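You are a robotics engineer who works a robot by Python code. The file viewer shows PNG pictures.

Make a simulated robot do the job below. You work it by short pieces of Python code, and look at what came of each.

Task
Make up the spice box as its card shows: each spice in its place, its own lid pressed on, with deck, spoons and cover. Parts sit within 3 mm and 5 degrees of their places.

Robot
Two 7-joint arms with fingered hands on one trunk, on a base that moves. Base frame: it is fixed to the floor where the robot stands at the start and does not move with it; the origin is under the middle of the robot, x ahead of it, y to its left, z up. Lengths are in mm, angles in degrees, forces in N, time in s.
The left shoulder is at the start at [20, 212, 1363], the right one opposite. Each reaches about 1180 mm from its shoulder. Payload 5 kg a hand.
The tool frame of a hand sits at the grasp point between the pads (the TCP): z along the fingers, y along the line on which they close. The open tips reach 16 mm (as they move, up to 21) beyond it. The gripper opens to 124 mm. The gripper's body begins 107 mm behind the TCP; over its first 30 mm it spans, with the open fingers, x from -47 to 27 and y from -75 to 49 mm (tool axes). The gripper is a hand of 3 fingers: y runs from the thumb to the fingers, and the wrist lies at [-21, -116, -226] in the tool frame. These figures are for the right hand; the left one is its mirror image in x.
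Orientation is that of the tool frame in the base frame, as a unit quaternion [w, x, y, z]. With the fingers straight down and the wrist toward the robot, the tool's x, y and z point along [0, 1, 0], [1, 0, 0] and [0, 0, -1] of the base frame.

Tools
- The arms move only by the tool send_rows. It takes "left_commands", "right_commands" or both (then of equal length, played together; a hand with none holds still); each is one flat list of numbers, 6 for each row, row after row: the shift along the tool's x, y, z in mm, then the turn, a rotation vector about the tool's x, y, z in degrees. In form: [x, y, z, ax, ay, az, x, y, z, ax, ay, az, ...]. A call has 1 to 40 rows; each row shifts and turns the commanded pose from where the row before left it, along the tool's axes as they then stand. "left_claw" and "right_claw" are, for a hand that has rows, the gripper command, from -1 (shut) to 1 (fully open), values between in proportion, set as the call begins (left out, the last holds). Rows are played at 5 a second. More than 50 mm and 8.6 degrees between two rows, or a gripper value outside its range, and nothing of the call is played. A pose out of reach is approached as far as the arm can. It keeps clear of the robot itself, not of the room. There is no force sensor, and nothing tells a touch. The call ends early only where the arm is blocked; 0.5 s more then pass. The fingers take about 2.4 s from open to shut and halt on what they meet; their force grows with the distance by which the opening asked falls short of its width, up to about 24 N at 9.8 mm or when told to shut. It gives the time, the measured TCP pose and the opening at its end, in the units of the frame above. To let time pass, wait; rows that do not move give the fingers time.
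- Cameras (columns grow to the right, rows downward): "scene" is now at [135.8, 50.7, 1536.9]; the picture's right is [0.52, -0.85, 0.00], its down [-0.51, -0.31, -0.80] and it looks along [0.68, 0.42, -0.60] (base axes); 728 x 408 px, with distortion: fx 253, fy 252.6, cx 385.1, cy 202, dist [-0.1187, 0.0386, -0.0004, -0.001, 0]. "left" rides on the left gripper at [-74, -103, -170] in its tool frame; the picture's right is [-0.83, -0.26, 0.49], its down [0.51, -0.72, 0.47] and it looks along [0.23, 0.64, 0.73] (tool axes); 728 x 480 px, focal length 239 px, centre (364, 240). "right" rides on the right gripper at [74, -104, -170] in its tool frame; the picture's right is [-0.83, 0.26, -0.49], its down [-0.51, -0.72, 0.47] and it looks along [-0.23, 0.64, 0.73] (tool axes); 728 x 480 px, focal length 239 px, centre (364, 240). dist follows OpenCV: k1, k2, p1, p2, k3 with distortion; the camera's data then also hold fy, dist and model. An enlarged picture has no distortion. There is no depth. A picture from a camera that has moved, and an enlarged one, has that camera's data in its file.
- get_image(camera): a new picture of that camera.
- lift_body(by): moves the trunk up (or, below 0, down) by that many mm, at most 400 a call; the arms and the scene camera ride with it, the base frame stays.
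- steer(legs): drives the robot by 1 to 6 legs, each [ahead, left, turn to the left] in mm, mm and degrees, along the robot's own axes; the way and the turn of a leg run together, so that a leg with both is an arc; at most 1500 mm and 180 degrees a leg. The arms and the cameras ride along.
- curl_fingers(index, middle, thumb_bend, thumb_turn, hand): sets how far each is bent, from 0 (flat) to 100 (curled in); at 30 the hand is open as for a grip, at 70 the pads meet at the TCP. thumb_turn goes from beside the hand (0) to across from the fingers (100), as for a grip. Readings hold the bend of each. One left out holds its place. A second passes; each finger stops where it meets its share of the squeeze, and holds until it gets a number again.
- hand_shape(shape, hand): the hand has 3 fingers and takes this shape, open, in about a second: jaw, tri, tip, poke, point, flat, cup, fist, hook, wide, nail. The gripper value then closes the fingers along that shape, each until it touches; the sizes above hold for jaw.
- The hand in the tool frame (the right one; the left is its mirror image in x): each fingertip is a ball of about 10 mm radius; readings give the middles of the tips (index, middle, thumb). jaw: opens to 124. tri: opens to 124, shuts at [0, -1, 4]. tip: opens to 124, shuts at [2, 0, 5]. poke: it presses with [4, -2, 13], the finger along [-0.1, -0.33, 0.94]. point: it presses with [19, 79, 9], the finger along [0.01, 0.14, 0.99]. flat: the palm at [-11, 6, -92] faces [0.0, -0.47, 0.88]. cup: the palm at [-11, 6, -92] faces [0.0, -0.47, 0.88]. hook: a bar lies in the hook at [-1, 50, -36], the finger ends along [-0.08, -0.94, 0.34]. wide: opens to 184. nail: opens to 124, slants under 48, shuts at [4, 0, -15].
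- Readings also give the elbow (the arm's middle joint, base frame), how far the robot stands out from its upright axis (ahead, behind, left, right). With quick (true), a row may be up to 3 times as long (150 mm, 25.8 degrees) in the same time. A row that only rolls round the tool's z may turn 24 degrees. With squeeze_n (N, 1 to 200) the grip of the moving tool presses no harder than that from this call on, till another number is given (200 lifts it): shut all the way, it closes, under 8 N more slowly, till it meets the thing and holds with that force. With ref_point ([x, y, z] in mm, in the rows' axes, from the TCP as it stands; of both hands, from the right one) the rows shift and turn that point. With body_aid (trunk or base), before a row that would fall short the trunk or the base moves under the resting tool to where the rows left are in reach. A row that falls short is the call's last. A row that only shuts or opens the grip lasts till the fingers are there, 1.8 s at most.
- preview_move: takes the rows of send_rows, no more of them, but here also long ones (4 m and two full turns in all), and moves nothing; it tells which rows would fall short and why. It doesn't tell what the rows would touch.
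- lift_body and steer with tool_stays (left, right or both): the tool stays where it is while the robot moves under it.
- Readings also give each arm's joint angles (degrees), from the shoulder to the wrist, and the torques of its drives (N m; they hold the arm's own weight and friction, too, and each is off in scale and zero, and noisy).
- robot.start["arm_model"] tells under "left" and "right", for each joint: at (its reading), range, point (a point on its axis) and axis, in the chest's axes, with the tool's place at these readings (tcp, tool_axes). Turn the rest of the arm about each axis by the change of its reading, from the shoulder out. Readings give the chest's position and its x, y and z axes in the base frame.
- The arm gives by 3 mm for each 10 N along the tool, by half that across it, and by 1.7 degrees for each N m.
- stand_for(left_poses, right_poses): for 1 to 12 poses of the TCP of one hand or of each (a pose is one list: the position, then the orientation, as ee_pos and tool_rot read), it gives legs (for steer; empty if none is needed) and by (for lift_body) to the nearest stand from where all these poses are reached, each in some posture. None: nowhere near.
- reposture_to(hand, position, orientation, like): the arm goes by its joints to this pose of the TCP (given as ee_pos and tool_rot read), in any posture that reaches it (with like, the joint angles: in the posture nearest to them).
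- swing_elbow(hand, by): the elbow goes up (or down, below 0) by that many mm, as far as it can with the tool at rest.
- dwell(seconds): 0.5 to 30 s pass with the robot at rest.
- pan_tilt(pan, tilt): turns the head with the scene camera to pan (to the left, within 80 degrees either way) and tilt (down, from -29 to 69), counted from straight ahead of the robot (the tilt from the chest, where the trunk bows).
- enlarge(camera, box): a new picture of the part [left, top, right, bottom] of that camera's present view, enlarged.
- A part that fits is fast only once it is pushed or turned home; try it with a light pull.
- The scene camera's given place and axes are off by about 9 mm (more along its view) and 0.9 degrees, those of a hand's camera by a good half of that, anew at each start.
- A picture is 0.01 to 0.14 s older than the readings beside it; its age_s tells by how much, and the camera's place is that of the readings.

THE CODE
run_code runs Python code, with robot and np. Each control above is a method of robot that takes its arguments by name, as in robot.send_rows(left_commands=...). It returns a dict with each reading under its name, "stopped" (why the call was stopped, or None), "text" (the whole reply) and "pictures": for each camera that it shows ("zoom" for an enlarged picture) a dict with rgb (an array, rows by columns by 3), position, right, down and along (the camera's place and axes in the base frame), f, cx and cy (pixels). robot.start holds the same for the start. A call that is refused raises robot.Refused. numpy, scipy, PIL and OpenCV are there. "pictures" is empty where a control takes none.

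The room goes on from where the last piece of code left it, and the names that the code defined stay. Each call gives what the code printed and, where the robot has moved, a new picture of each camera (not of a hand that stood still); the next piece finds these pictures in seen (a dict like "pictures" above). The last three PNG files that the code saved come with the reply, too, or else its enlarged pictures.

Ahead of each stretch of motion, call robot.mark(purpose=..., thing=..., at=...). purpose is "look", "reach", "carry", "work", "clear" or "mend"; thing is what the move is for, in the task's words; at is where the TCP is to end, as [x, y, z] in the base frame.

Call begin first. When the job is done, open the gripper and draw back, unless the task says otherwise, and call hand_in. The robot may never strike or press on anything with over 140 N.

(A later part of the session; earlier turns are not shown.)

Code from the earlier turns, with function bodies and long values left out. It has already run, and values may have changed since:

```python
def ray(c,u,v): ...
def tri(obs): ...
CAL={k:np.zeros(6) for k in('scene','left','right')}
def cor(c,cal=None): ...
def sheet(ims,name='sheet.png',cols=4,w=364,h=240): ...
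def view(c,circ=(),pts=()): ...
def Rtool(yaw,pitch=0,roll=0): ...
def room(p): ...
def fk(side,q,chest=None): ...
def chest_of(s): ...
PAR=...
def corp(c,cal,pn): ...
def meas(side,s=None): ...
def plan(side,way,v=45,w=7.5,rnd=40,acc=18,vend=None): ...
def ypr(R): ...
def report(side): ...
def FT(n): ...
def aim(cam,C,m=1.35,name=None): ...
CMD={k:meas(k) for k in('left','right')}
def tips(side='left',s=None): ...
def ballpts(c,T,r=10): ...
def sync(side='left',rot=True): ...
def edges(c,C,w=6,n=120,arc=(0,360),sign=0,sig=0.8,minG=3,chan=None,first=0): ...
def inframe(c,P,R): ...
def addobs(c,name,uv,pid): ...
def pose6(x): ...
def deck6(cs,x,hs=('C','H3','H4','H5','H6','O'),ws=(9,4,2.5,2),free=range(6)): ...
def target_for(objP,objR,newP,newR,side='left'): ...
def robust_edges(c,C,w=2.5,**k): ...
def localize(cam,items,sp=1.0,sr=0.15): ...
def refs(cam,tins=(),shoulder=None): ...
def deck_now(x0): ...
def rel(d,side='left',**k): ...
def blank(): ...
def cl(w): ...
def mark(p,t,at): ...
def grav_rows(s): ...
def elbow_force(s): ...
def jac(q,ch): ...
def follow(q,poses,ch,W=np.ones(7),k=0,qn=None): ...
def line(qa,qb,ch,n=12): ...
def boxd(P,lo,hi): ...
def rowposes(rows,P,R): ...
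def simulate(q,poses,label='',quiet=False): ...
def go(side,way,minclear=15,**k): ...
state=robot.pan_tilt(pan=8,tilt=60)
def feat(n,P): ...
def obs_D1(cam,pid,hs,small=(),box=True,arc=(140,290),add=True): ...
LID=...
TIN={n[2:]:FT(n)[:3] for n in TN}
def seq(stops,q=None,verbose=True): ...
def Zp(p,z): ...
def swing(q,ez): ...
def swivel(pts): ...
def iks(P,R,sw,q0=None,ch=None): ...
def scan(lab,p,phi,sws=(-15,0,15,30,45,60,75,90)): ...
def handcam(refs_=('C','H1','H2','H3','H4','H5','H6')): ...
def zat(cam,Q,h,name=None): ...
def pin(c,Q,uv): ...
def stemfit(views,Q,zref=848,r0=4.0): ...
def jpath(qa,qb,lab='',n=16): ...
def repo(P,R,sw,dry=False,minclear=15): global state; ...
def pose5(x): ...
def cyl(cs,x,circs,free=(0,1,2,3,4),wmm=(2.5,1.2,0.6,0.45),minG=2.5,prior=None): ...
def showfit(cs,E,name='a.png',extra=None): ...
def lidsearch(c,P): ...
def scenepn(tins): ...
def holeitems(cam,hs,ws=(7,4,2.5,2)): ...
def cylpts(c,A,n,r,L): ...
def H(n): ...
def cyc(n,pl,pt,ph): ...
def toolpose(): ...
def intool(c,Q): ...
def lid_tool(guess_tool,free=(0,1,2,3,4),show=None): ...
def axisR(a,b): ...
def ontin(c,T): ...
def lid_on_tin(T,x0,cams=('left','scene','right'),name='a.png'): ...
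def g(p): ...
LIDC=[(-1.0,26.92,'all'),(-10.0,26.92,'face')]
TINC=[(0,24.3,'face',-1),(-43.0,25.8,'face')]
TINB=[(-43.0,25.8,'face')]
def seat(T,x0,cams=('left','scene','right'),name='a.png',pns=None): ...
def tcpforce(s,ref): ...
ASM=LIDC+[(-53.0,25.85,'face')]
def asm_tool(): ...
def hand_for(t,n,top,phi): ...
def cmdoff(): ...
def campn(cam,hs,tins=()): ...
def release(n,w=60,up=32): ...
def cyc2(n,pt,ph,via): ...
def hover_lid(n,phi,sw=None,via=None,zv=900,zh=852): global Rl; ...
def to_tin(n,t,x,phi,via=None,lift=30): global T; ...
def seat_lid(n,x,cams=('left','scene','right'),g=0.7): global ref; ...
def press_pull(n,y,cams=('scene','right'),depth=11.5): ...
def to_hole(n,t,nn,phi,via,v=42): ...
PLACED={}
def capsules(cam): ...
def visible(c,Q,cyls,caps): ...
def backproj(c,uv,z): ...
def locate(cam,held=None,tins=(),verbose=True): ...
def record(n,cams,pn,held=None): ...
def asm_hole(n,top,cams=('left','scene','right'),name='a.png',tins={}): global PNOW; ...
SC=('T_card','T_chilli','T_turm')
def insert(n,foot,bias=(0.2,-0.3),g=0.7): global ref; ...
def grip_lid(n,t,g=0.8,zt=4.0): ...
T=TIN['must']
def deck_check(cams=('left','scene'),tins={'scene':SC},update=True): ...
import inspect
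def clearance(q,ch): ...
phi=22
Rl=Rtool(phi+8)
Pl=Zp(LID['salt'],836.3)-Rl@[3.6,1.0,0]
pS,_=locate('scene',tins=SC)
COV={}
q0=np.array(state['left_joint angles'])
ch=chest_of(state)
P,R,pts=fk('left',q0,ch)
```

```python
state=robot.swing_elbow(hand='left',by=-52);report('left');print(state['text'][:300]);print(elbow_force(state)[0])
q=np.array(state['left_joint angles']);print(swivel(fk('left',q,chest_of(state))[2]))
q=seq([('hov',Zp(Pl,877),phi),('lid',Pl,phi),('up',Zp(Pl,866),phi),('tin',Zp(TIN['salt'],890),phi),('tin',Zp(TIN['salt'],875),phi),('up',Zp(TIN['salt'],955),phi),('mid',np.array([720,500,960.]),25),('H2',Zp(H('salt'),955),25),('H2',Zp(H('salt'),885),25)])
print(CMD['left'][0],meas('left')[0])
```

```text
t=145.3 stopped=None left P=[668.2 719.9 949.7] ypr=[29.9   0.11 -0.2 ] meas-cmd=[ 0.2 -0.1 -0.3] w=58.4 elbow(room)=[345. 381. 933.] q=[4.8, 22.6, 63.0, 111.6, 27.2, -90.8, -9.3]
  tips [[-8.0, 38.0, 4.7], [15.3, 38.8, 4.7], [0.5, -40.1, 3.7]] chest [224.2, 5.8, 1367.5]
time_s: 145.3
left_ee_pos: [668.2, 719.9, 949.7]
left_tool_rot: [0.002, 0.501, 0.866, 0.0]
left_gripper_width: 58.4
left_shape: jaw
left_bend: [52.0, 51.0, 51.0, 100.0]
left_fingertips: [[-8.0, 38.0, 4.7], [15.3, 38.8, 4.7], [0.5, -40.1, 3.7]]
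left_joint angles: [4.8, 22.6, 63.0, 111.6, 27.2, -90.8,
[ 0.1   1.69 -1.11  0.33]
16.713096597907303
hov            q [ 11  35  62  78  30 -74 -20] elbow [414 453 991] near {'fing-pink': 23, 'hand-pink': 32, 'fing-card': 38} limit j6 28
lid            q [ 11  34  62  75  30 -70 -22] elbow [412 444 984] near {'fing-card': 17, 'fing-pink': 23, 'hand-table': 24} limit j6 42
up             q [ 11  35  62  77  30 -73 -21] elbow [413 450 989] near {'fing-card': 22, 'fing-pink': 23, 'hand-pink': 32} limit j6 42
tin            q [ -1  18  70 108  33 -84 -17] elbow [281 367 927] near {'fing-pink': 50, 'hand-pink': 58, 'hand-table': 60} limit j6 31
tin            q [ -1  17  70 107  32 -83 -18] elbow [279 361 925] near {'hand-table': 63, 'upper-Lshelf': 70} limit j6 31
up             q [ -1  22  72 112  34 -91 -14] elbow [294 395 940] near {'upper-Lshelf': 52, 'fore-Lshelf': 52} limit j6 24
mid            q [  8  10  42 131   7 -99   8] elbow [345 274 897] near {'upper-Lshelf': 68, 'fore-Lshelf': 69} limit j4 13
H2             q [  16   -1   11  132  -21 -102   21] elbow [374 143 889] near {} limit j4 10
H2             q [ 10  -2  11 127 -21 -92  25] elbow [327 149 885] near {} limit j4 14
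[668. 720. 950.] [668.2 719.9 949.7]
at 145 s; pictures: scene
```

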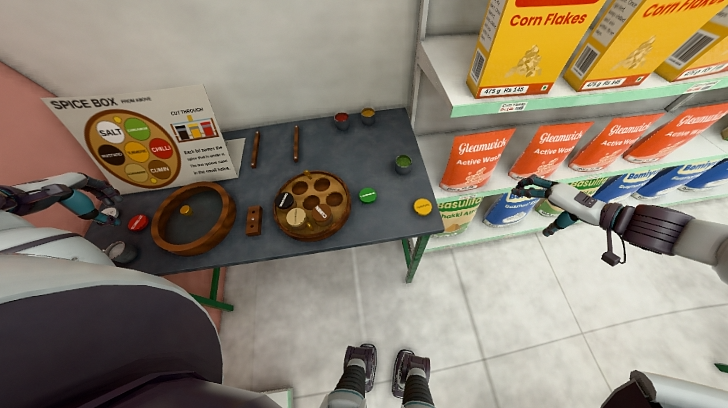

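```python
Pl=Zp(LID['salt'],836.3)-Rl@[3.6,1.0,0]
go('left',[(Zp(Pl,880)+[-4,-6,0],Rl),(Zp(Pl,853),Rl)],claw=cl(66),v=40,acc=14,vend=5,rnd=25,minclear=12)
P,R=toolpose();x,t,_=lid_tool(R.T@(LID['salt']+[0,0,.4]-P),free=(0,1,2),show='z0.png')
```

```text
t=147.8 stopped=None left P=[722.6 884.7 852.9] ypr=[29.9   0.06 -0.1 ] meas-cmd=[ 1.77  1.32 -0.1 ] w=64.6 elbow(room)=[414. 448. 988.] q=[10.9, 34.8, 61.6, 75.9, 30.3, -71.8, -21.3]
  tips [[-7.4, 41.8, 5.3], [15.3, 42.4, 5.1], [-0.1, -43.6, 3.3]] chest [224.5, 5.0, 1366.1]
lid [719.33 886.74 833.55   0.     0.  ] (117, 0.02, 0.99) in tool [ 3.74 -1.51 20.39]
at 148 s; pictures: scene, left, z0.png
```

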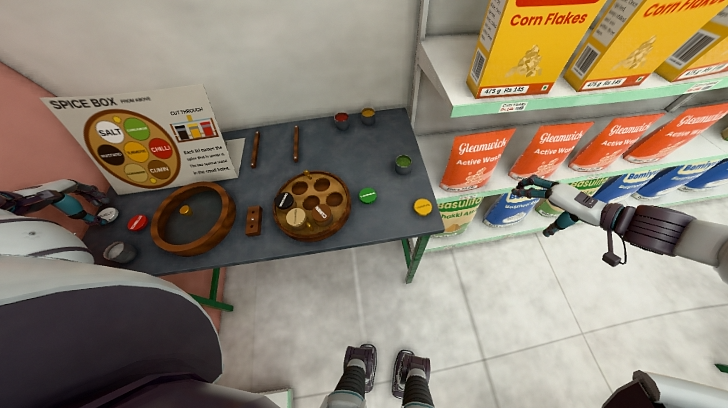

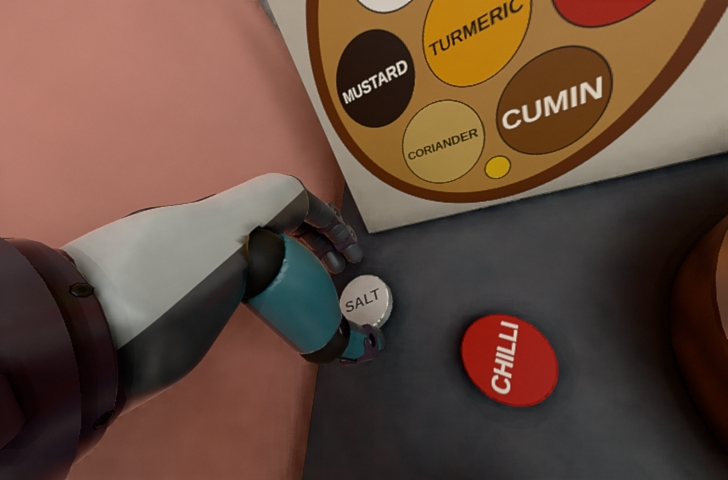

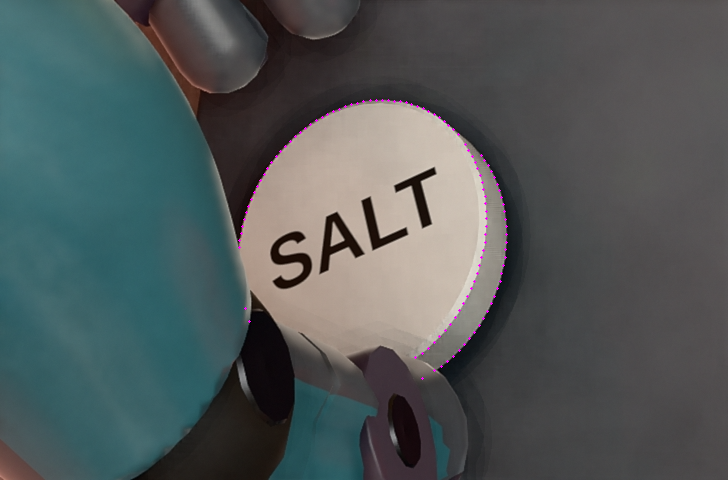

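```python
x,t,_=grip_lid('salt',t);print(elbow_force(state)[0])
```

```text
t=149.0 stopped=None left P=[719.7 882.6 837.4] ypr=[29.9   0.11 -0.2 ] meas-cmd=[0.64 0.14 0.79] w=64.6 elbow(room)=[408. 442. 982.] q=[10.6, 34.0, 61.5, 75.2, 30.4, -70.3, -22.0]
  tips [[-7.4, 41.8, 5.3], [15.3, 42.4, 5.1], [-0.1, -43.6, 3.3]] chest [224.5, 5.0, 1366.1]
t=151.3 stopped=None left P=[719.7 882.5 837.2] ypr=[29.9   0.11 -0.2 ] meas-cmd=[0.64 0.04 0.59] w=46.3 elbow(room)=[408. 442. 982.] q=[10.6, 34.0, 61.5, 75.2, 30.4, -70.3, -21.9]
  tips [[-8.3, 31.2, 3.8], [16.0, 32.2, 4.5], [0.0, -33.8, 3.4]] chest [224.5, 5.0, 1366.1]
lid [718.71 887.   832.61   0.37  -0.2 ] (90, 0.03, 0.96) in tool [4.66 0.53 4.3 ]
[-0.16  2.73 -0.46  0.43]
at 151 s; pictures: scene, left, z1.png
```

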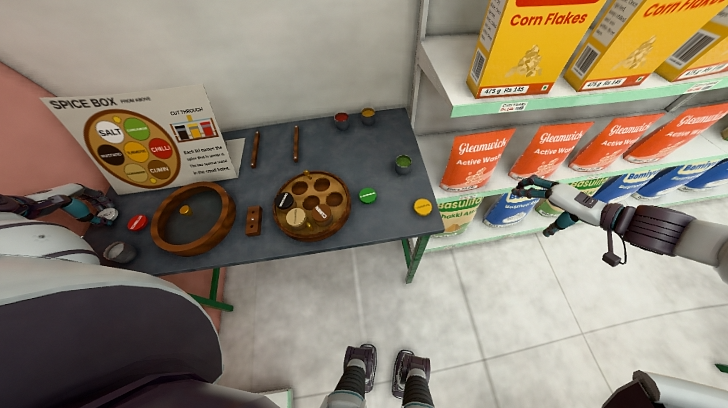

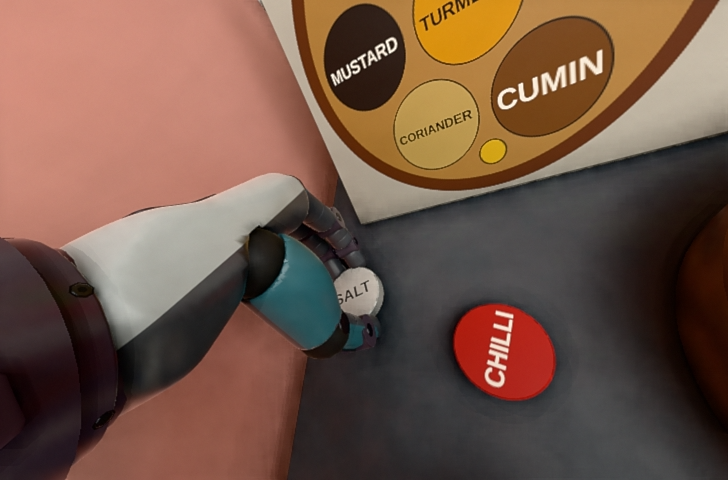

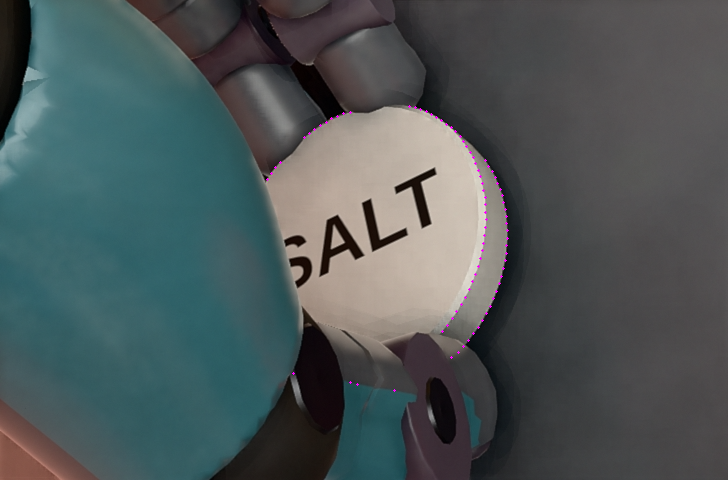

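```python
to_tin('salt',t,x,25)
x=lid_on_tin(T,[*(T+[0,0,20]),0,0],cams=('left','scene'))
```

```text
t=154.6 stopped=None left P=[588.2 751.6 888.4] ypr=[33.18 -0.01  0.26] meas-cmd=[-0.8 -0.7  1.2] w=45.6 elbow(room)=[285. 358. 918.] q=[-0.6, 16.9, 69.9, 109.6, 29.4, -84.3, -14.6]
  tips [[-8.3, 31.2, 3.8], [16.0, 32.2, 4.5], [1.7, -34.1, 2.4]] chest [225.0, 4.9, 1365.7]
  left tin seen off [ 0.55  1.38 -1.32] (64, 0.05, 0.91)
  scene tin seen off [ 0.02 -0.02  0.42] (88, 0.04, 1.0)
lid - tin [-0.21 -0.76 19.75] lean [ 0.37 -0.59] (194, 0.06, 0.92)
   alone left [-0.9  -2.17 22.18] [ 0.82 -0.12] (87, 0.03, 0.97)
   alone scene [-1.71 -4.86 23.11] [ 0.63 -0.37] (102, 0.04, 0.94)
at 155 s; pictures: scene, left, a.png
```

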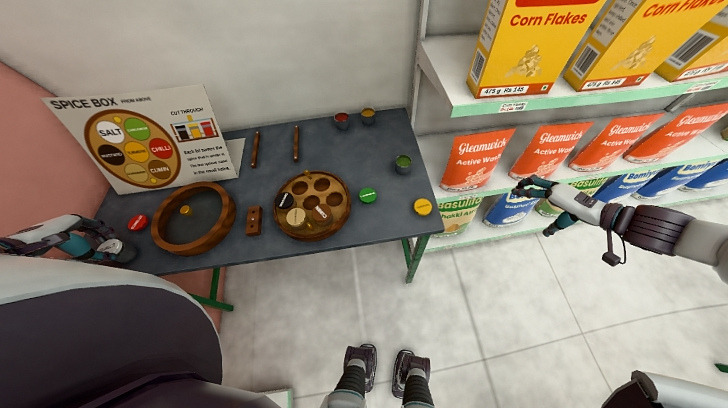

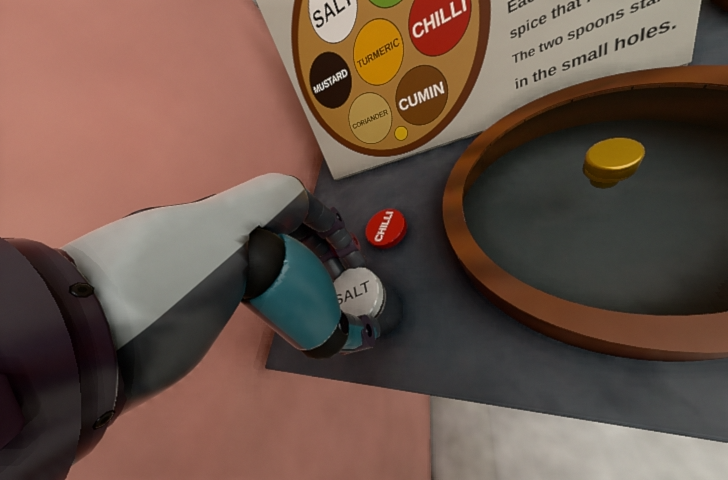

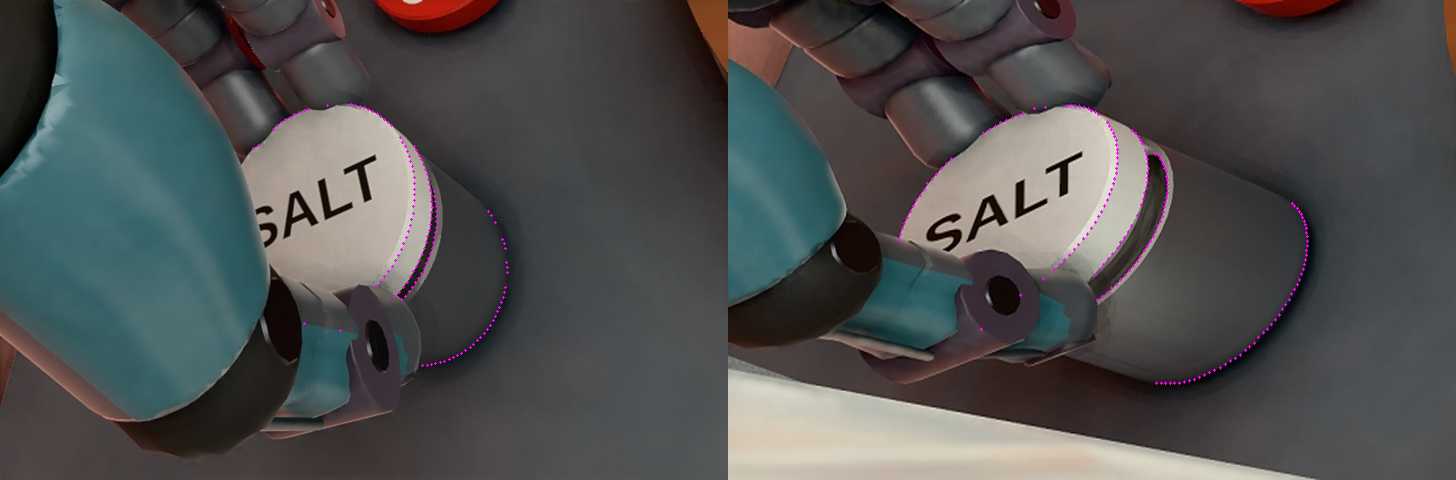

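```python
x[:3]=T+[-0.35,-1.1,20.2]
y=seat_lid('salt',x,cams=('left','scene'))
```

```text
t=155.9 stopped=None left P=[589.1 753.4 878.2] ypr=[33.18 -0.01  0.26] meas-cmd=[-0.14  0.33  0.9 ] w=45.6 elbow(room)=[283. 357. 918.] q=[-0.5, 16.7, 69.6, 108.7, 29.2, -83.2, -14.9]
  tips [[-8.3, 31.2, 3.8], [16.0, 32.2, 4.5], [0.1, -33.5, 3.5]] chest [224.9, 4.6, 1365.7]
force [-0.83 -1.35  5.11]
  left foot off [ 1.76  4.26 -5.03] (41, 0.04, 0.93)
  scene foot off [1.47 0.66 0.16] (53, 0.05, 1.0)
lid - tin [ 0.74  0.45 10.93] lean [ 0.33 -0.42] (169, 0.06, 0.87)
at 156 s; pictures: scene, left, a.png
```

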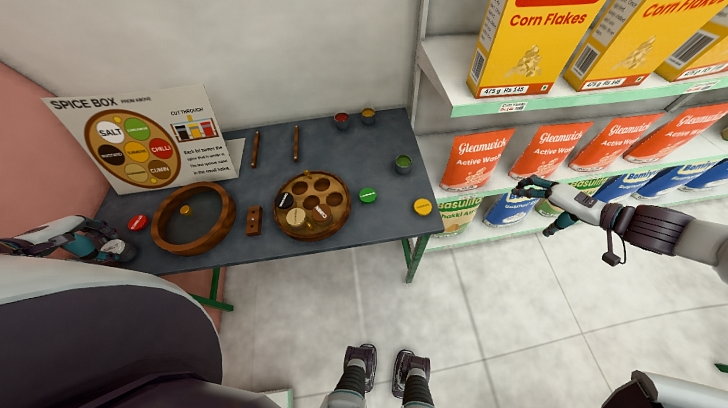

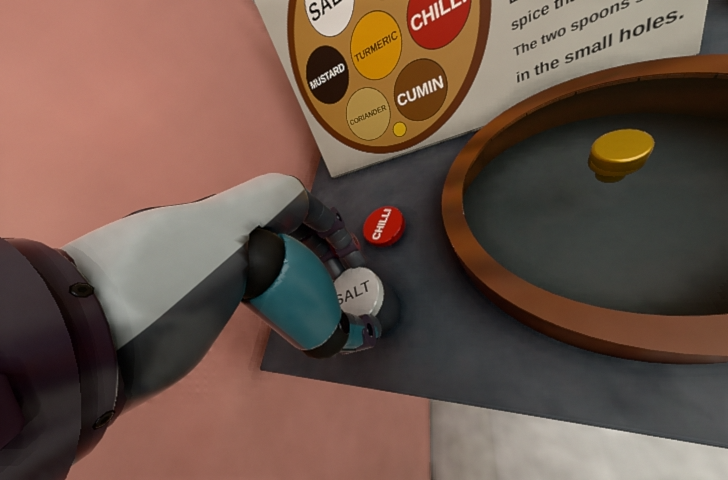

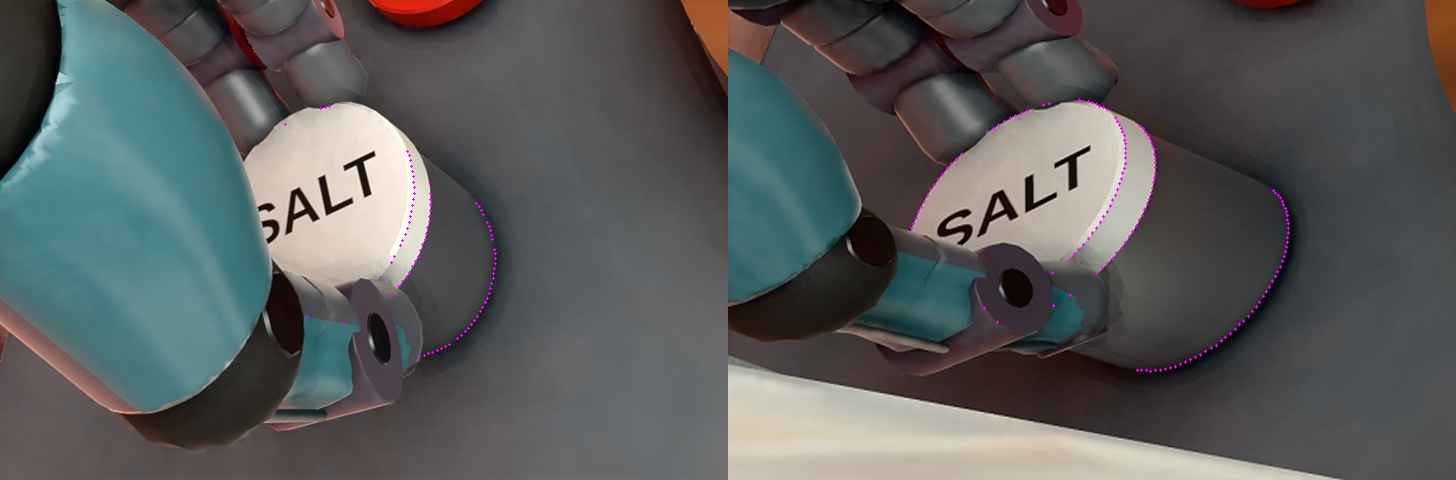

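```python
t,nn=press_pull('salt',y,cams=('scene',),depth=11)
```

```text
t=157.3 stopped=None left P=[589.7 753.8 875.7] ypr=[33.02  0.45  0.37] meas-cmd=[ 0.46  0.73 10.34] w=46.9 elbow(room)=[283. 354. 920.] q=[-0.6, 16.5, 69.5, 108.3, 29.2, -82.3, -15.2]
  tips [[-8.3, 31.2, 3.8], [16.0, 32.2, 4.5], [0.1, -33.5, 3.5]] chest [222.8, 2.6, 1366.0]
  TORQUE residual [-3.82 -8.37 -3.56 -9.29]
force on hand [-2.01 -2.44 21.9 ]
lid [589.23 759.86 866.28  -5.12 -11.6 ] (62, 0.06, 0.89) in tool [5.12 1.63 9.74]
t=158.5 stopped=None left P=[589.3 752.2 883.9] ypr=[33.13  0.05  0.16] meas-cmd=[ 0.06 -0.87 -0.8 ] w=46.2 elbow(room)=[286. 359. 920.] q=[-0.7, 16.9, 69.7, 109.1, 29.5, -83.6, -14.6]
  tips [[-8.3, 31.2, 3.8], [16.0, 32.2, 4.5], [0.1, -33.5, 3.5]] chest [224.1, 3.7, 1366.3]
asm [588.77 756.   878.96   0.51  -0.22] (129, 0.03, 0.95) in tool [4.78 0.75 4.4 ]
at 159 s; pictures: scene, left, b.png
```

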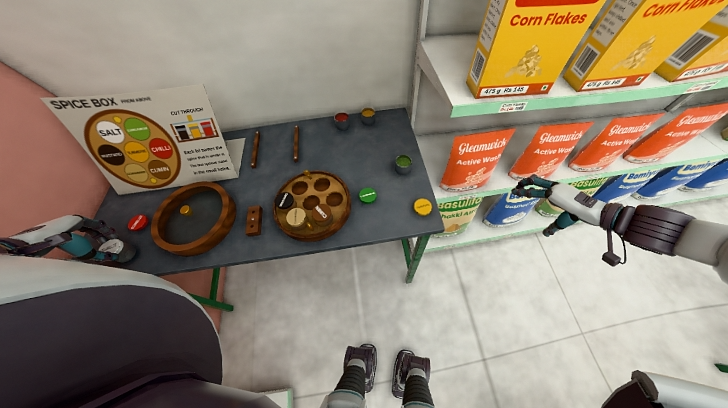

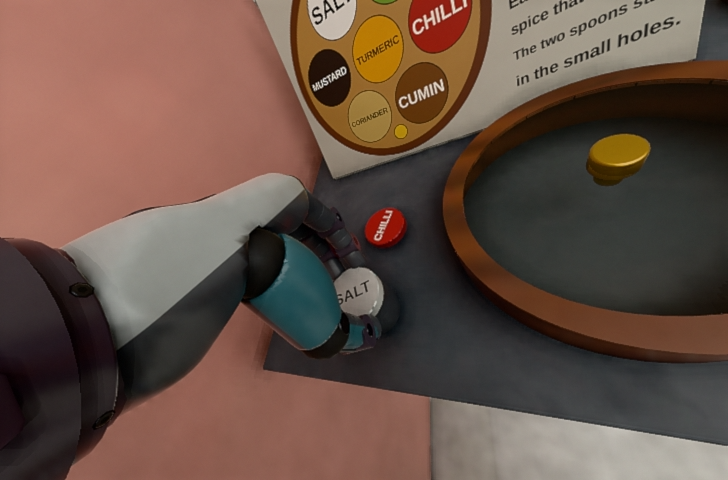

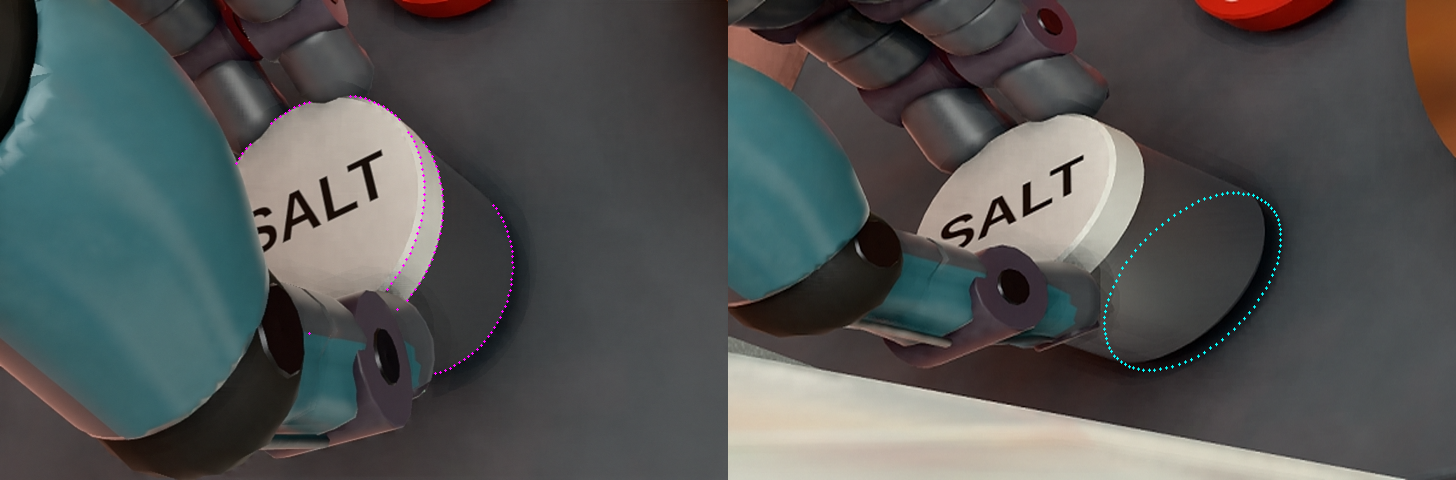

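```python
kL=COV['Lk'];kS=COV['Sk']
K=tri([kL,kS],[(306,258),((1079-728),264*409/480)]) if False else None
def tri2(cs,uvs):
    A=np.zeros((3,3));b=np.zeros(3)
    for c,(u,v) in zip(cs,uvs):
        o,d=ray(c,u,v);d=d/np.linalg.norm(d);M=np.eye(3)-np.outer(d,d);A+=M;b+=M@o
    return np.linalg.solve(A,b)
K=tri2([kL,kS],[(306,258),((1079-728),264*409/480)]);print('knob top',K)
Hh=H('salt');Pt,Rt=hand_for(t+[0,0,0.8],nn,Zp(Hh,PAR['D1z']+5+56),25);print(Hh,Pt,ypr(Rt))
P=CMD['left'][0]
way=[(Zp(P,940)+[6,-10,0],None),(np.array([650,620,978.]),None),(np.array([735,430,975.]),Rt),(Zp(Pt,955),Rt),(Pt+[0,0,10],Rt),(Pt,Rt),(Pt-[0,0,23],Rt)]
rows,_=plan('left',way,v=42,acc=9,vend=4,rnd=25);q0=np.array(state['left_joint angles']);P0,R0,_=fk('left',q0,chest_of(state));simulate(q0,rowposes(rows,P0,R0),'plan')
print(len(rows));r=robot.preview_move(left_commands=[float(x) for r in rows for x in r]);print(r['text'])
```

```text
knob top [697.9  570.28 889.1 ]
[792.97 251.93 842.42] [794.91 247.51 908.65] [33.    0.35 -0.3 ]
plan q [ 10  -2  10 127 -21 -92  26] elbow [328 151 883] near {} limit j4 9
23
every row is in reach
left fingertips at the last pose, as now bent (base frame): [[826.0, 258.0, 882.0], [813.0, 279.0, 882.0], [767.0, 229.0, 882.0]]
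at 159 s; pictures: scene
```

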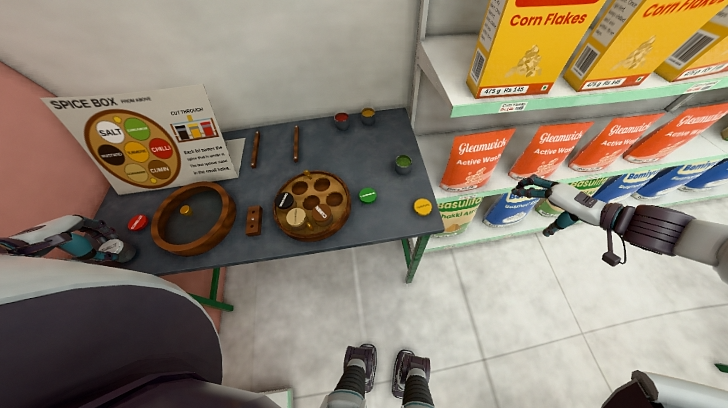

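```python
to_hole('salt',t,nn,25,lambda Pt:[(Zp(P,940)+[6,-10,0],None),([650,620,978.],None),([735,430,975.],'t'),(Zp(Pt,955),'t')],v=42)
x,foot=asm_hole('salt',903.4,cams=('left',))
ims=[view(cor(aim(cam,[*Zp(H('salt'),875),27],3))) for cam in('scene','right')];sheet(ims,'b.png',cols=2,w=728,h=480)
```

```text
[797.01 249.28 908.65] [33.    0.53 -0.19]
plan q [  17   -7    7  122  -44 -105   48] elbow [372  89 894] near {'fore-table': 69} limit j6 5
t=163.3 stopped=None left P=[796.7 248.8 907.3] ypr=[33.11  0.56 -0.62] meas-cmd=[-0.31 -0.48 -1.35] w=46.2 elbow(room)=[383. 138. 889.] q=[16.7, -1.1, 3.5, 122.6, -39.0, -109.6, 53.1]
  tips [[-8.7, 31.5, 3.9], [16.0, 32.2, 4.5], [-2.1, -34.6, 3.1]] chest [224.1, 3.7, 1366.5]
  left pn [ 0.27 -0.36  0.04 -0.02  0.32  0.2 ] n 373 med 0.18 good 0.87
top - hole [ 0.39 -1.34 60.3 ] lean [-0.25  0.76] (128, 0.02, 0.98) foot - hole [ 0.63 -2.08  4.3 ] grip depth 4.8
at 163 s; pictures: scene, left, a.png, b.png
```

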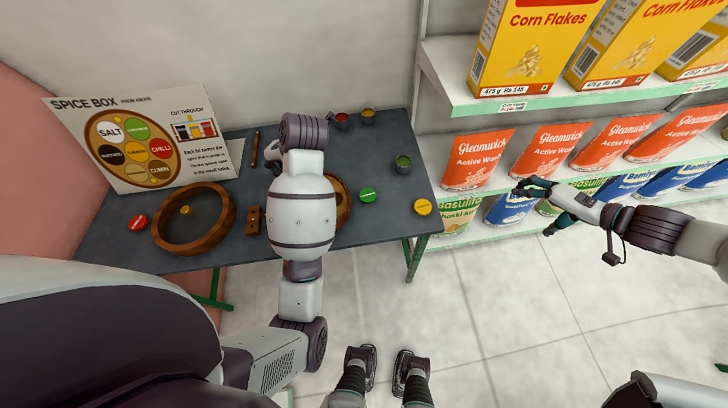

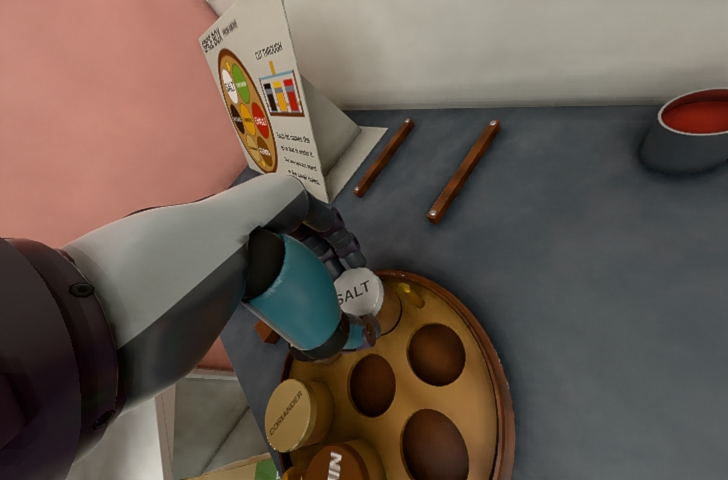

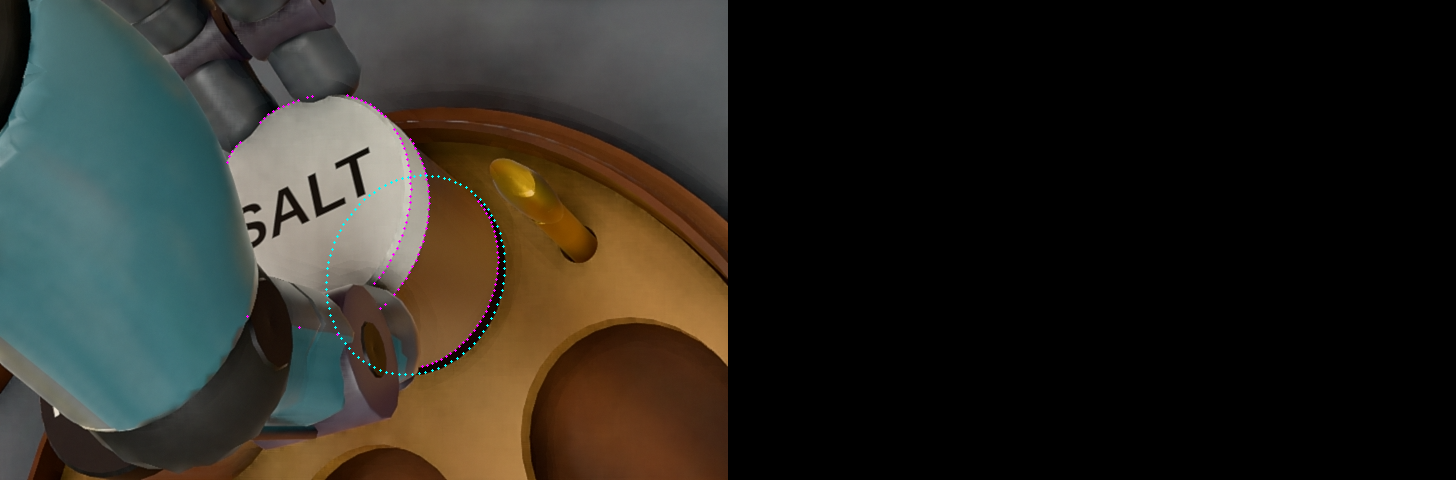

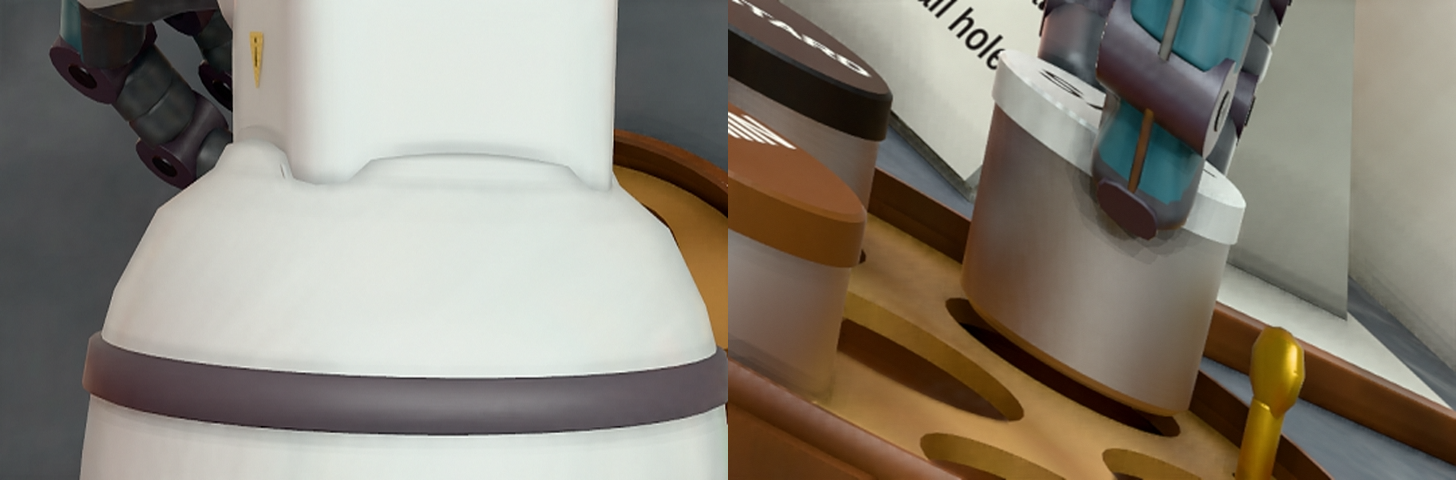

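```python
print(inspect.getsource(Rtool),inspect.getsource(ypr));print(R0)
import types
used=set()
def names(co):
    s=set(co.co_names)
    for k in co.co_consts:
        if isinstance(k,types.CodeType): s|=names(k)
    return s
G=globals()
for k,f in list(G.items()):
    if isinstance(f,types.FunctionType) and f.__globals__ is G:
        for nme in names(f.__code__):
            if nme in G and not callable(G[nme]) and not isinstance(G[nme],types.ModuleType): used.add((nme,k))
from collections import defaultdict
dd=defaultdict(list)
for a,b in used: dd[a].append(b)
for a in sorted(dd): print(a,dd[a][:6])
print(state['left_tool_rot'])
```

```text
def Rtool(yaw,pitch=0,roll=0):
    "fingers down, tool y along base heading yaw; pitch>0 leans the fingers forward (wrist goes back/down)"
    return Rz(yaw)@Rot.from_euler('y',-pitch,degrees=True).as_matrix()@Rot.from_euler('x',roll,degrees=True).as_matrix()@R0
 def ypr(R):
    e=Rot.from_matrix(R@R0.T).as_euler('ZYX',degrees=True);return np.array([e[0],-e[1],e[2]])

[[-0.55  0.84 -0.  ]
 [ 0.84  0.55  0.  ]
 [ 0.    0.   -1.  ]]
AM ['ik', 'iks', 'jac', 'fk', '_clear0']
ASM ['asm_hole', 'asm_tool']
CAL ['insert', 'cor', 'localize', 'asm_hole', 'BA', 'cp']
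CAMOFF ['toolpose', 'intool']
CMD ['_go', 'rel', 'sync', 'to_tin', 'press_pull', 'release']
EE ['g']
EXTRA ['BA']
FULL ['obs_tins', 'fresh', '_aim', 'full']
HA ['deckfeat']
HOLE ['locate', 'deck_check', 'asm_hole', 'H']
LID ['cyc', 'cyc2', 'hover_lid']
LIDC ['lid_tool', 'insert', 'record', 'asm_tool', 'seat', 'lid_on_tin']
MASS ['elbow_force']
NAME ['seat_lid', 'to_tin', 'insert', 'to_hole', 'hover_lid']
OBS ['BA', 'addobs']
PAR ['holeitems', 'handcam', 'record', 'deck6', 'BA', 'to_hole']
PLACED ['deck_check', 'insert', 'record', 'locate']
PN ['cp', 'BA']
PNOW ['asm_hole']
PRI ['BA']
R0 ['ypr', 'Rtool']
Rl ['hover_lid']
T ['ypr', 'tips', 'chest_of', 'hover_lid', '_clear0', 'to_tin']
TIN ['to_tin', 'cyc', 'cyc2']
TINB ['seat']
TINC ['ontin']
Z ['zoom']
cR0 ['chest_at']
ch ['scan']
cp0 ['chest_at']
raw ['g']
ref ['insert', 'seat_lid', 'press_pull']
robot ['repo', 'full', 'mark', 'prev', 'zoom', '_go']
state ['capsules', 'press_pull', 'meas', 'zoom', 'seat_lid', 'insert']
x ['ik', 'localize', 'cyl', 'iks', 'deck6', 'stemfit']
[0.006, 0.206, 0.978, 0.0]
at 163 s; pictures: none, as the robot has not moved
```

```python
R0=np.array([[0,1,0],[1,0,0],[0,0,-1.]])
print(ypr(meas('left')[1]),ypr(CMD['left'][1]))
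Pm,Rm=meas('left')
for tp in state['left_fingertips']:
    Q=Pm+Rm@np.array(tp);print(Q,{k:round(np.linalg.norm(Q[:2]-v[:2]),1) for k,v in PLACED.items()},'spoon',round(np.linalg.norm(Q[:2]-FT('D1_sA')[:2]),1))
x,foot=asm_hole('salt',903.4,cams=('left','right'))
```

```text
[66.21  0.14 -0.67] [66.11  0.35 -0.3 ]
[817.41 274.1  903.58] {'cumin': np.float64(172.4), 'cor': np.float64(149.7), 'must': np.float64(89.3)} spoon 53.7
[795.1  284.71 902.69] {'cumin': np.float64(163.2), 'cor': np.float64(131.8), 'must': np.float64(67.1)} spoon 71.3
[784.7  216.28 904.14] {'cumin': np.float64(113.3), 'cor': np.float64(113.6), 'must': np.float64(84.1)} spoon 43.5
  left pn [ 0.27 -0.37  0.05 -0.03  0.32  0.2 ] n 373 med 0.18 good 0.86
  right pn [-2.13 -0.67 -3.54 -0.2   0.23  0.03] n 430 med 0.13 good 0.91
top - hole [ 0.44 -1.25 60.17] lean [-0.07  0.81] (262, 0.06, 0.96) foot - hole [ 0.51 -2.04  4.17] grip depth 4.9
at 163 s; pictures: a.png
```

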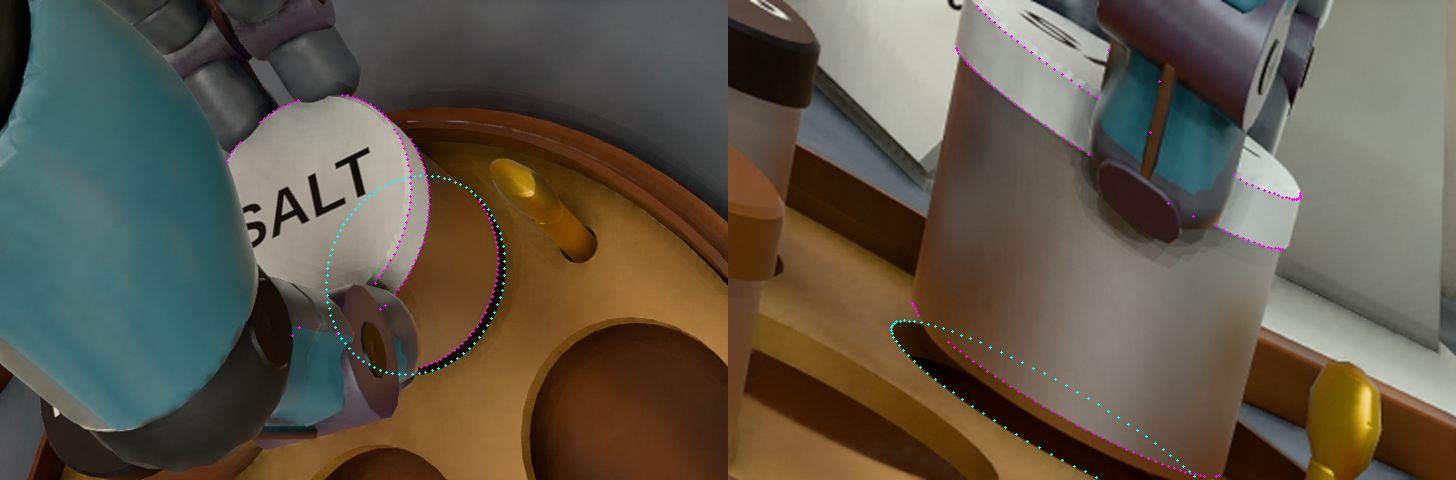

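```python
ok=insert('salt',foot,bias=(0,0),g=0.8);print(ok)
if ok: release('salt',w=58)
```

```text
t=165.1 stopped=None left P=[796.9 250.3 886.9] ypr=[66.1   0.34 -0.51] meas-cmd=[ 0.3  -0.61  0.33] w=46.0 elbow(room)=[369. 139. 889.] q=[15.3, -1.3, 3.8, 121.0, -38.7, -107.0, 54.6]
  tips [[-8.7, 31.5, 3.9], [16.0, 32.2, 4.5], [-2.1, -34.6, 3.1]] chest [224.1, 3.8, 1366.5]
force [-0.5  -0.77  0.53]
  left pn [-0.37  0.41 -0.05  0.14  0.52  0.25] n 318 med 0.21 good 0.85
lid - hole [ 0.63  0.14 39.45] [-0.21  0.72] (89, 0.04, 0.93)
True
t=166.9 stopped=None left P=[796.8 250.4 886.9] ypr=[66.21  0.43 -0.38] meas-cmd=[ 0.2  -0.51  1.13] w=58.4 elbow(room)=[369. 139. 889.] q=[15.3, -1.3, 3.8, 121.0, -38.8, -106.9, 54.6]
  tips [[-9.0, 37.2, 4.6], [16.1, 38.1, 5.0], [0.7, -40.1, 2.9]] chest [224.0, 3.8, 1366.5]
t=168.2 stopped=None left P=[797.1 251.7 918.8] ypr=[66.21  0.43 -0.38] meas-cmd=[0.5  0.79 1.03] w=58.4 elbow(room)=[389. 137. 894.] q=[17.4, -0.6, 3.5, 123.1, -39.3, -110.6, 52.3]
  tips [[-9.0, 37.2, 4.6], [16.1, 38.1, 5.0], [0.7, -40.1, 2.9]] chest [224.1, 3.6, 1366.4]
at 168 s; pictures: scene, left, b.png
```

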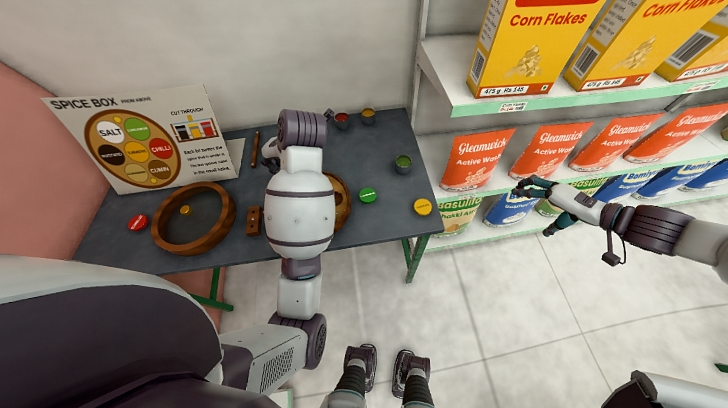

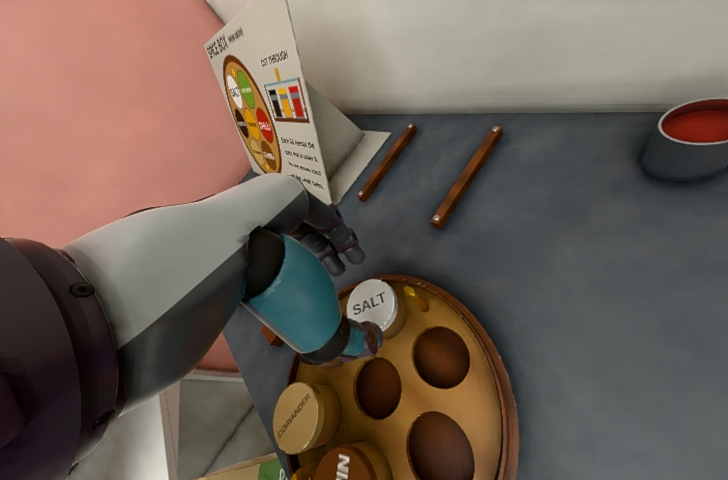

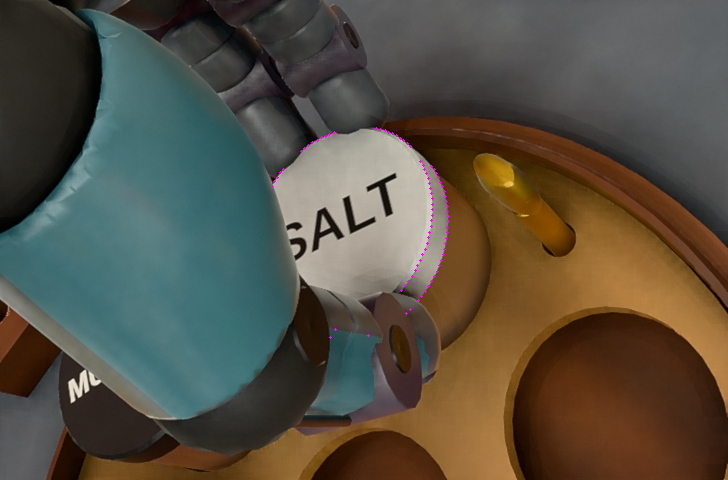

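```python
PNOW={cam:locate(cam)[0] for cam in('left','right')};record('salt',('left','right'),PNOW)
print(room(LID['turm']),room(TIN['turm']),room(H('turm')))
for phi,sw in((-40,40),(-50,50),(-60,50),(-60,60),(-30,30)):
    print('---',phi,sw)
    q=repo(Zp(LID['turm'],900),Rtool(phi+8),sw,dry=True)
    q=seq([('lid',Zp(LID['turm'],836),phi),('up',Zp(LID['turm'],900),phi),('tin',Zp(TIN['turm'],900),-70),('tin',Zp(TIN['turm'],870),-70),('up',Zp(TIN['turm'],950),-70),('C',Zp(H('turm'),955),-60),('C',Zp(H('turm'),885),-60)],q=q)
```

```text
left pn [-1.37  2.19  0.53  0.31  0.44  0.23] n 427 med 0.25 good 0.82
  right pn [-4.55 -1.33 -3.39 -0.26  0.31  0.16] n 449 med 0.17 good 0.86
salt lid - hole [ 0.67 -0.29 38.41] lean [-0.38 -0.89] (291, 0.06, 0.88)
[ 695.61 -225.81  830.99] [1105.83 -116.66  862.49] [759.58 104.11 842.42]
--- -40 40
repo q [ 36  25 -52 124  14 -87  39] near {'upper-table': 26, 'fore-table': 26, 'hand-Rshelf': 63} max tilt 9.3
  path [[797, 251, 918], [834, 193, 941], [855, 132, 960], [862, 70, 972], [855, 12, 975], [835, -39, 968], [804, -81, 953], [765, -111, 929], [720, -127, 900]]
lid            q [ 32  26 -54 119  10 -79  40] elbow [533 286 957] near {'hand-table': 24, 'upper-table': 29, 'fore-table': 29} limit j4 22
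up             q [ 36  25 -52 124  14 -87  39] elbow [556 273 967] near {'upper-table': 27, 'fore-table': 27, 'hand-table': 45} limit j4 20
tin            q [ 64  27 -45  60  71 -63 -38] elbow [ 715  241 1121] near {'fing-back': 6, 'hand-back': 14, 'fore-back': 24} limit j4 23
tin            q [ 63  26 -45  58  71 -61 -40] elbow [ 710  233 1112] near {'fing-back': 6, 'hand-back': 14, 'fore-back': 24} limit j2 49
up             q [ 67  29 -44  64  71 -67 -35] elbow [ 723  249 1138] near {'fing-back': 6, 'hand-back': 14, 'fore-back': 24} limit j6 48
C              q [ 22  78 -32 130  64 -45   6] elbow [ 500  593 1253] near {'fing-back': 40, 'hand-back': 48, 'fore-back': 60} limit j4 14
C              q [ 19  73 -35 125  58 -42   4] elbow [ 495  583 1212] near {} limit j4 15
--- -50 50
repo q [ 43  31 -59 123  23 -79  37] near {'upper-table': 22, 'fore-table': 22, 'hand-Rshelf': 48} max tilt 12.5
  path [[797, 251, 918], [844, 187, 950], [872, 118, 977], [879, 49, 993], [869, -13, 997], [845, -65, 988], [810, -103, 966], [767, -124, 936], [720, -127, 900]]
lid            q [ 39  31 -61 118  19 -72  37] elbow [579 311 995] near {'hand-table': 24, 'upper-table': 42, 'fore-table': 42} limit j4 22
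up             q [ 43  31 -59 123  23 -79  37] elbow [ 602  303 1009] near {'upper-table': 45, 'fore-table': 45, 'hand-table': 45} limit j4 21
tin            q [ 67  29 -52  60  76 -60 -37] elbow [ 723  252 1140] near {'fing-back': 6, 'hand-back': 14, 'fore-back': 24} limit j4 24
tin            q [ 66  28 -52  58  77 -58 -39] elbow [ 719  245 1130] near {'fing-back': 6, 'hand-back': 14, 'fore-back': 24} limit j2 51
up             q [ 70  31 -52  64  76 -63 -34] elbow [ 730  262 1158] near {'fing-back': 6, 'hand-back': 14, 'fore-back': 24} limit j6 52
C              q [ 35  81 -46 130  64 -42   8] elbow [ 512  593 1280] near {'fing-back': 40, 'hand-back': 48, 'fore-back': 60} limit j4 14
C              q [ 31  77 -49 125  57 -38   8] elbow [ 513  584 1243] near {} limit j4 15
--- -60 50
repo q [ 42  32 -56 122  30 -75  25] near {'upper-table': 23, 'fore-table': 23, 'hand-Rshelf': 45} max tilt 11.1
  path [[797, 251, 918], [845, 187, 948], [873, 118, 973], [881, 49, 988], [871, -14, 991], [846, -65, 982], [811, -103, 961], [768, -123, 933], [720, -127, 900]]
lid            q [ 39  32 -58 117  26 -68  24] elbow [577 316 995] near {'hand-table': 24, 'upper-table': 43, 'fore-table': 43} limit j4 23
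up             q [ 42  32 -56 122  30 -75  25] elbow [ 600  309 1010] near {'hand-table': 45, 'upper-table': 46, 'fore-table': 46} limit j4 22
tin            q [ 66  28 -49  60  74 -61 -37] elbow [ 720  248 1132] near {'fing-back': 6, 'hand-back': 14, 'fore-back': 24} limit j4 25
tin            q [ 65  27 -49  58  74 -59 -40] elbow [ 715  240 1122] near {'fing-back': 6, 'hand-back': 14, 'fore-back': 24} limit j2 50
up             q [ 68  30 -49  64  74 -65 -34] elbow [ 727  257 1149] near {'fing-back': 6, 'hand-back': 14, 'fore-back': 24} limit j6 50
C              q [ 30  80 -41 130  64 -43   7] elbow [ 508  593 1270] near {'fing-back': 40, 'hand-back': 48, 'fore-back': 60} limit j4 14
C              q [ 26  76 -44 125  58 -39   6] elbow [ 507  584 1232] near {} limit j4 15
--- -60 60
repo q [ 51  36 -67 122  32 -70  34] near {'upper-table': 20, 'fore-table': 20, 'hand-Rshelf': 28} max tilt 15.8
  path [[797, 251, 918], [856, 177, 960], [888, 98, 995], [895, 20, 1017], [881, -47, 1021], [851, -99, 1007], [811, -130, 979], [767, -139, 942], [720, -127, 900]]
lid            q [ 47  35 -69 117  27 -64  33] elbow [ 623  326 1039] near {'hand-table': 24} limit j4 23
up             q [ 51  36 -67 122  32 -70  34] elbow [ 644  323 1058] near {'hand-table': 45} limit j4 22
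tin            q [ 71  31 -60  60  82 -56 -36] elbow [ 732  263 1162] near {'fing-back': 6, 'hand-back': 14, 'fore-back': 24} limit j4 25
tin            q [ 69  30 -60  58  83 -54 -39] elbow [ 728  254 1151] near {'fing-back': 6, 'hand-back': 14, 'fore-back': 24} limit j2 53
up             q [ 73  33 -60  64  82 -59 -33] elbow [ 738  273 1182] near {'fing-back': 6, 'hand-back': 14, 'fore-back': 24} limit j2 54
C              q [ 47  82 -60 130  63 -40  10] elbow [ 519  593 1296] near {'fing-back': 40, 'hand-back': 48, 'fore-back': 60} limit j4 14
C              q [ 43  79 -63 125  56 -35  11] elbow [ 526  583 1264] near {} limit j4 15
--- -30 30
repo q [ 30  19 -47 124   4 -93  40] near {'upper-table': 41, 'fore-table': 41, 'hand-Rshelf': 74} max tilt 6.3
  path [[797, 251, 918], [824, 198, 934], [840, 142, 946], [845, 85, 953], [838, 31, 955], [821, -20, 950], [795, -64, 939], [761, -100, 922], [720, -127, 900]]
lid            q [ 26  20 -49 119   1 -85  42] elbow [485 255 926] near {'hand-table': 24, 'upper-table': 48, 'fore-table': 48} limit j4 22
up             q [ 30  19 -47 124   4 -93  40] elbow [508 237 932] near {'upper-table': 41, 'fore-table': 41, 'hand-table': 45} limit j4 20
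tin            q [ 62  25 -38  60  66 -66 -39] elbow [ 707  227 1105] near {'fing-back': 6, 'hand-back': 14, 'fore-back': 24} limit j4 23
tin            q [ 61  24 -38  58  66 -64 -42] elbow [ 703  221 1097] near {'fing-back': 6, 'hand-back': 14, 'fore-back': 24} limit j2 47
up             q [ 64  26 -38  64  66 -70 -36] elbow [ 715  235 1120] near {'fing-back': 6, 'hand-back': 14, 'fore-back': 24} limit j6 45
C              q [ 11  71 -17 130  64 -53   1] elbow [ 477  585 1198] near {'fing-back': 40, 'hand-back': 48, 'fore-back': 60} limit j4 14
C              q [  8  67 -20 125  59 -49  -2] elbow [ 464  573 1159] near {} limit j4 15
at 168 s; pictures: 694_zoom.png, 695_zoom.png, 696_zoom.png
```

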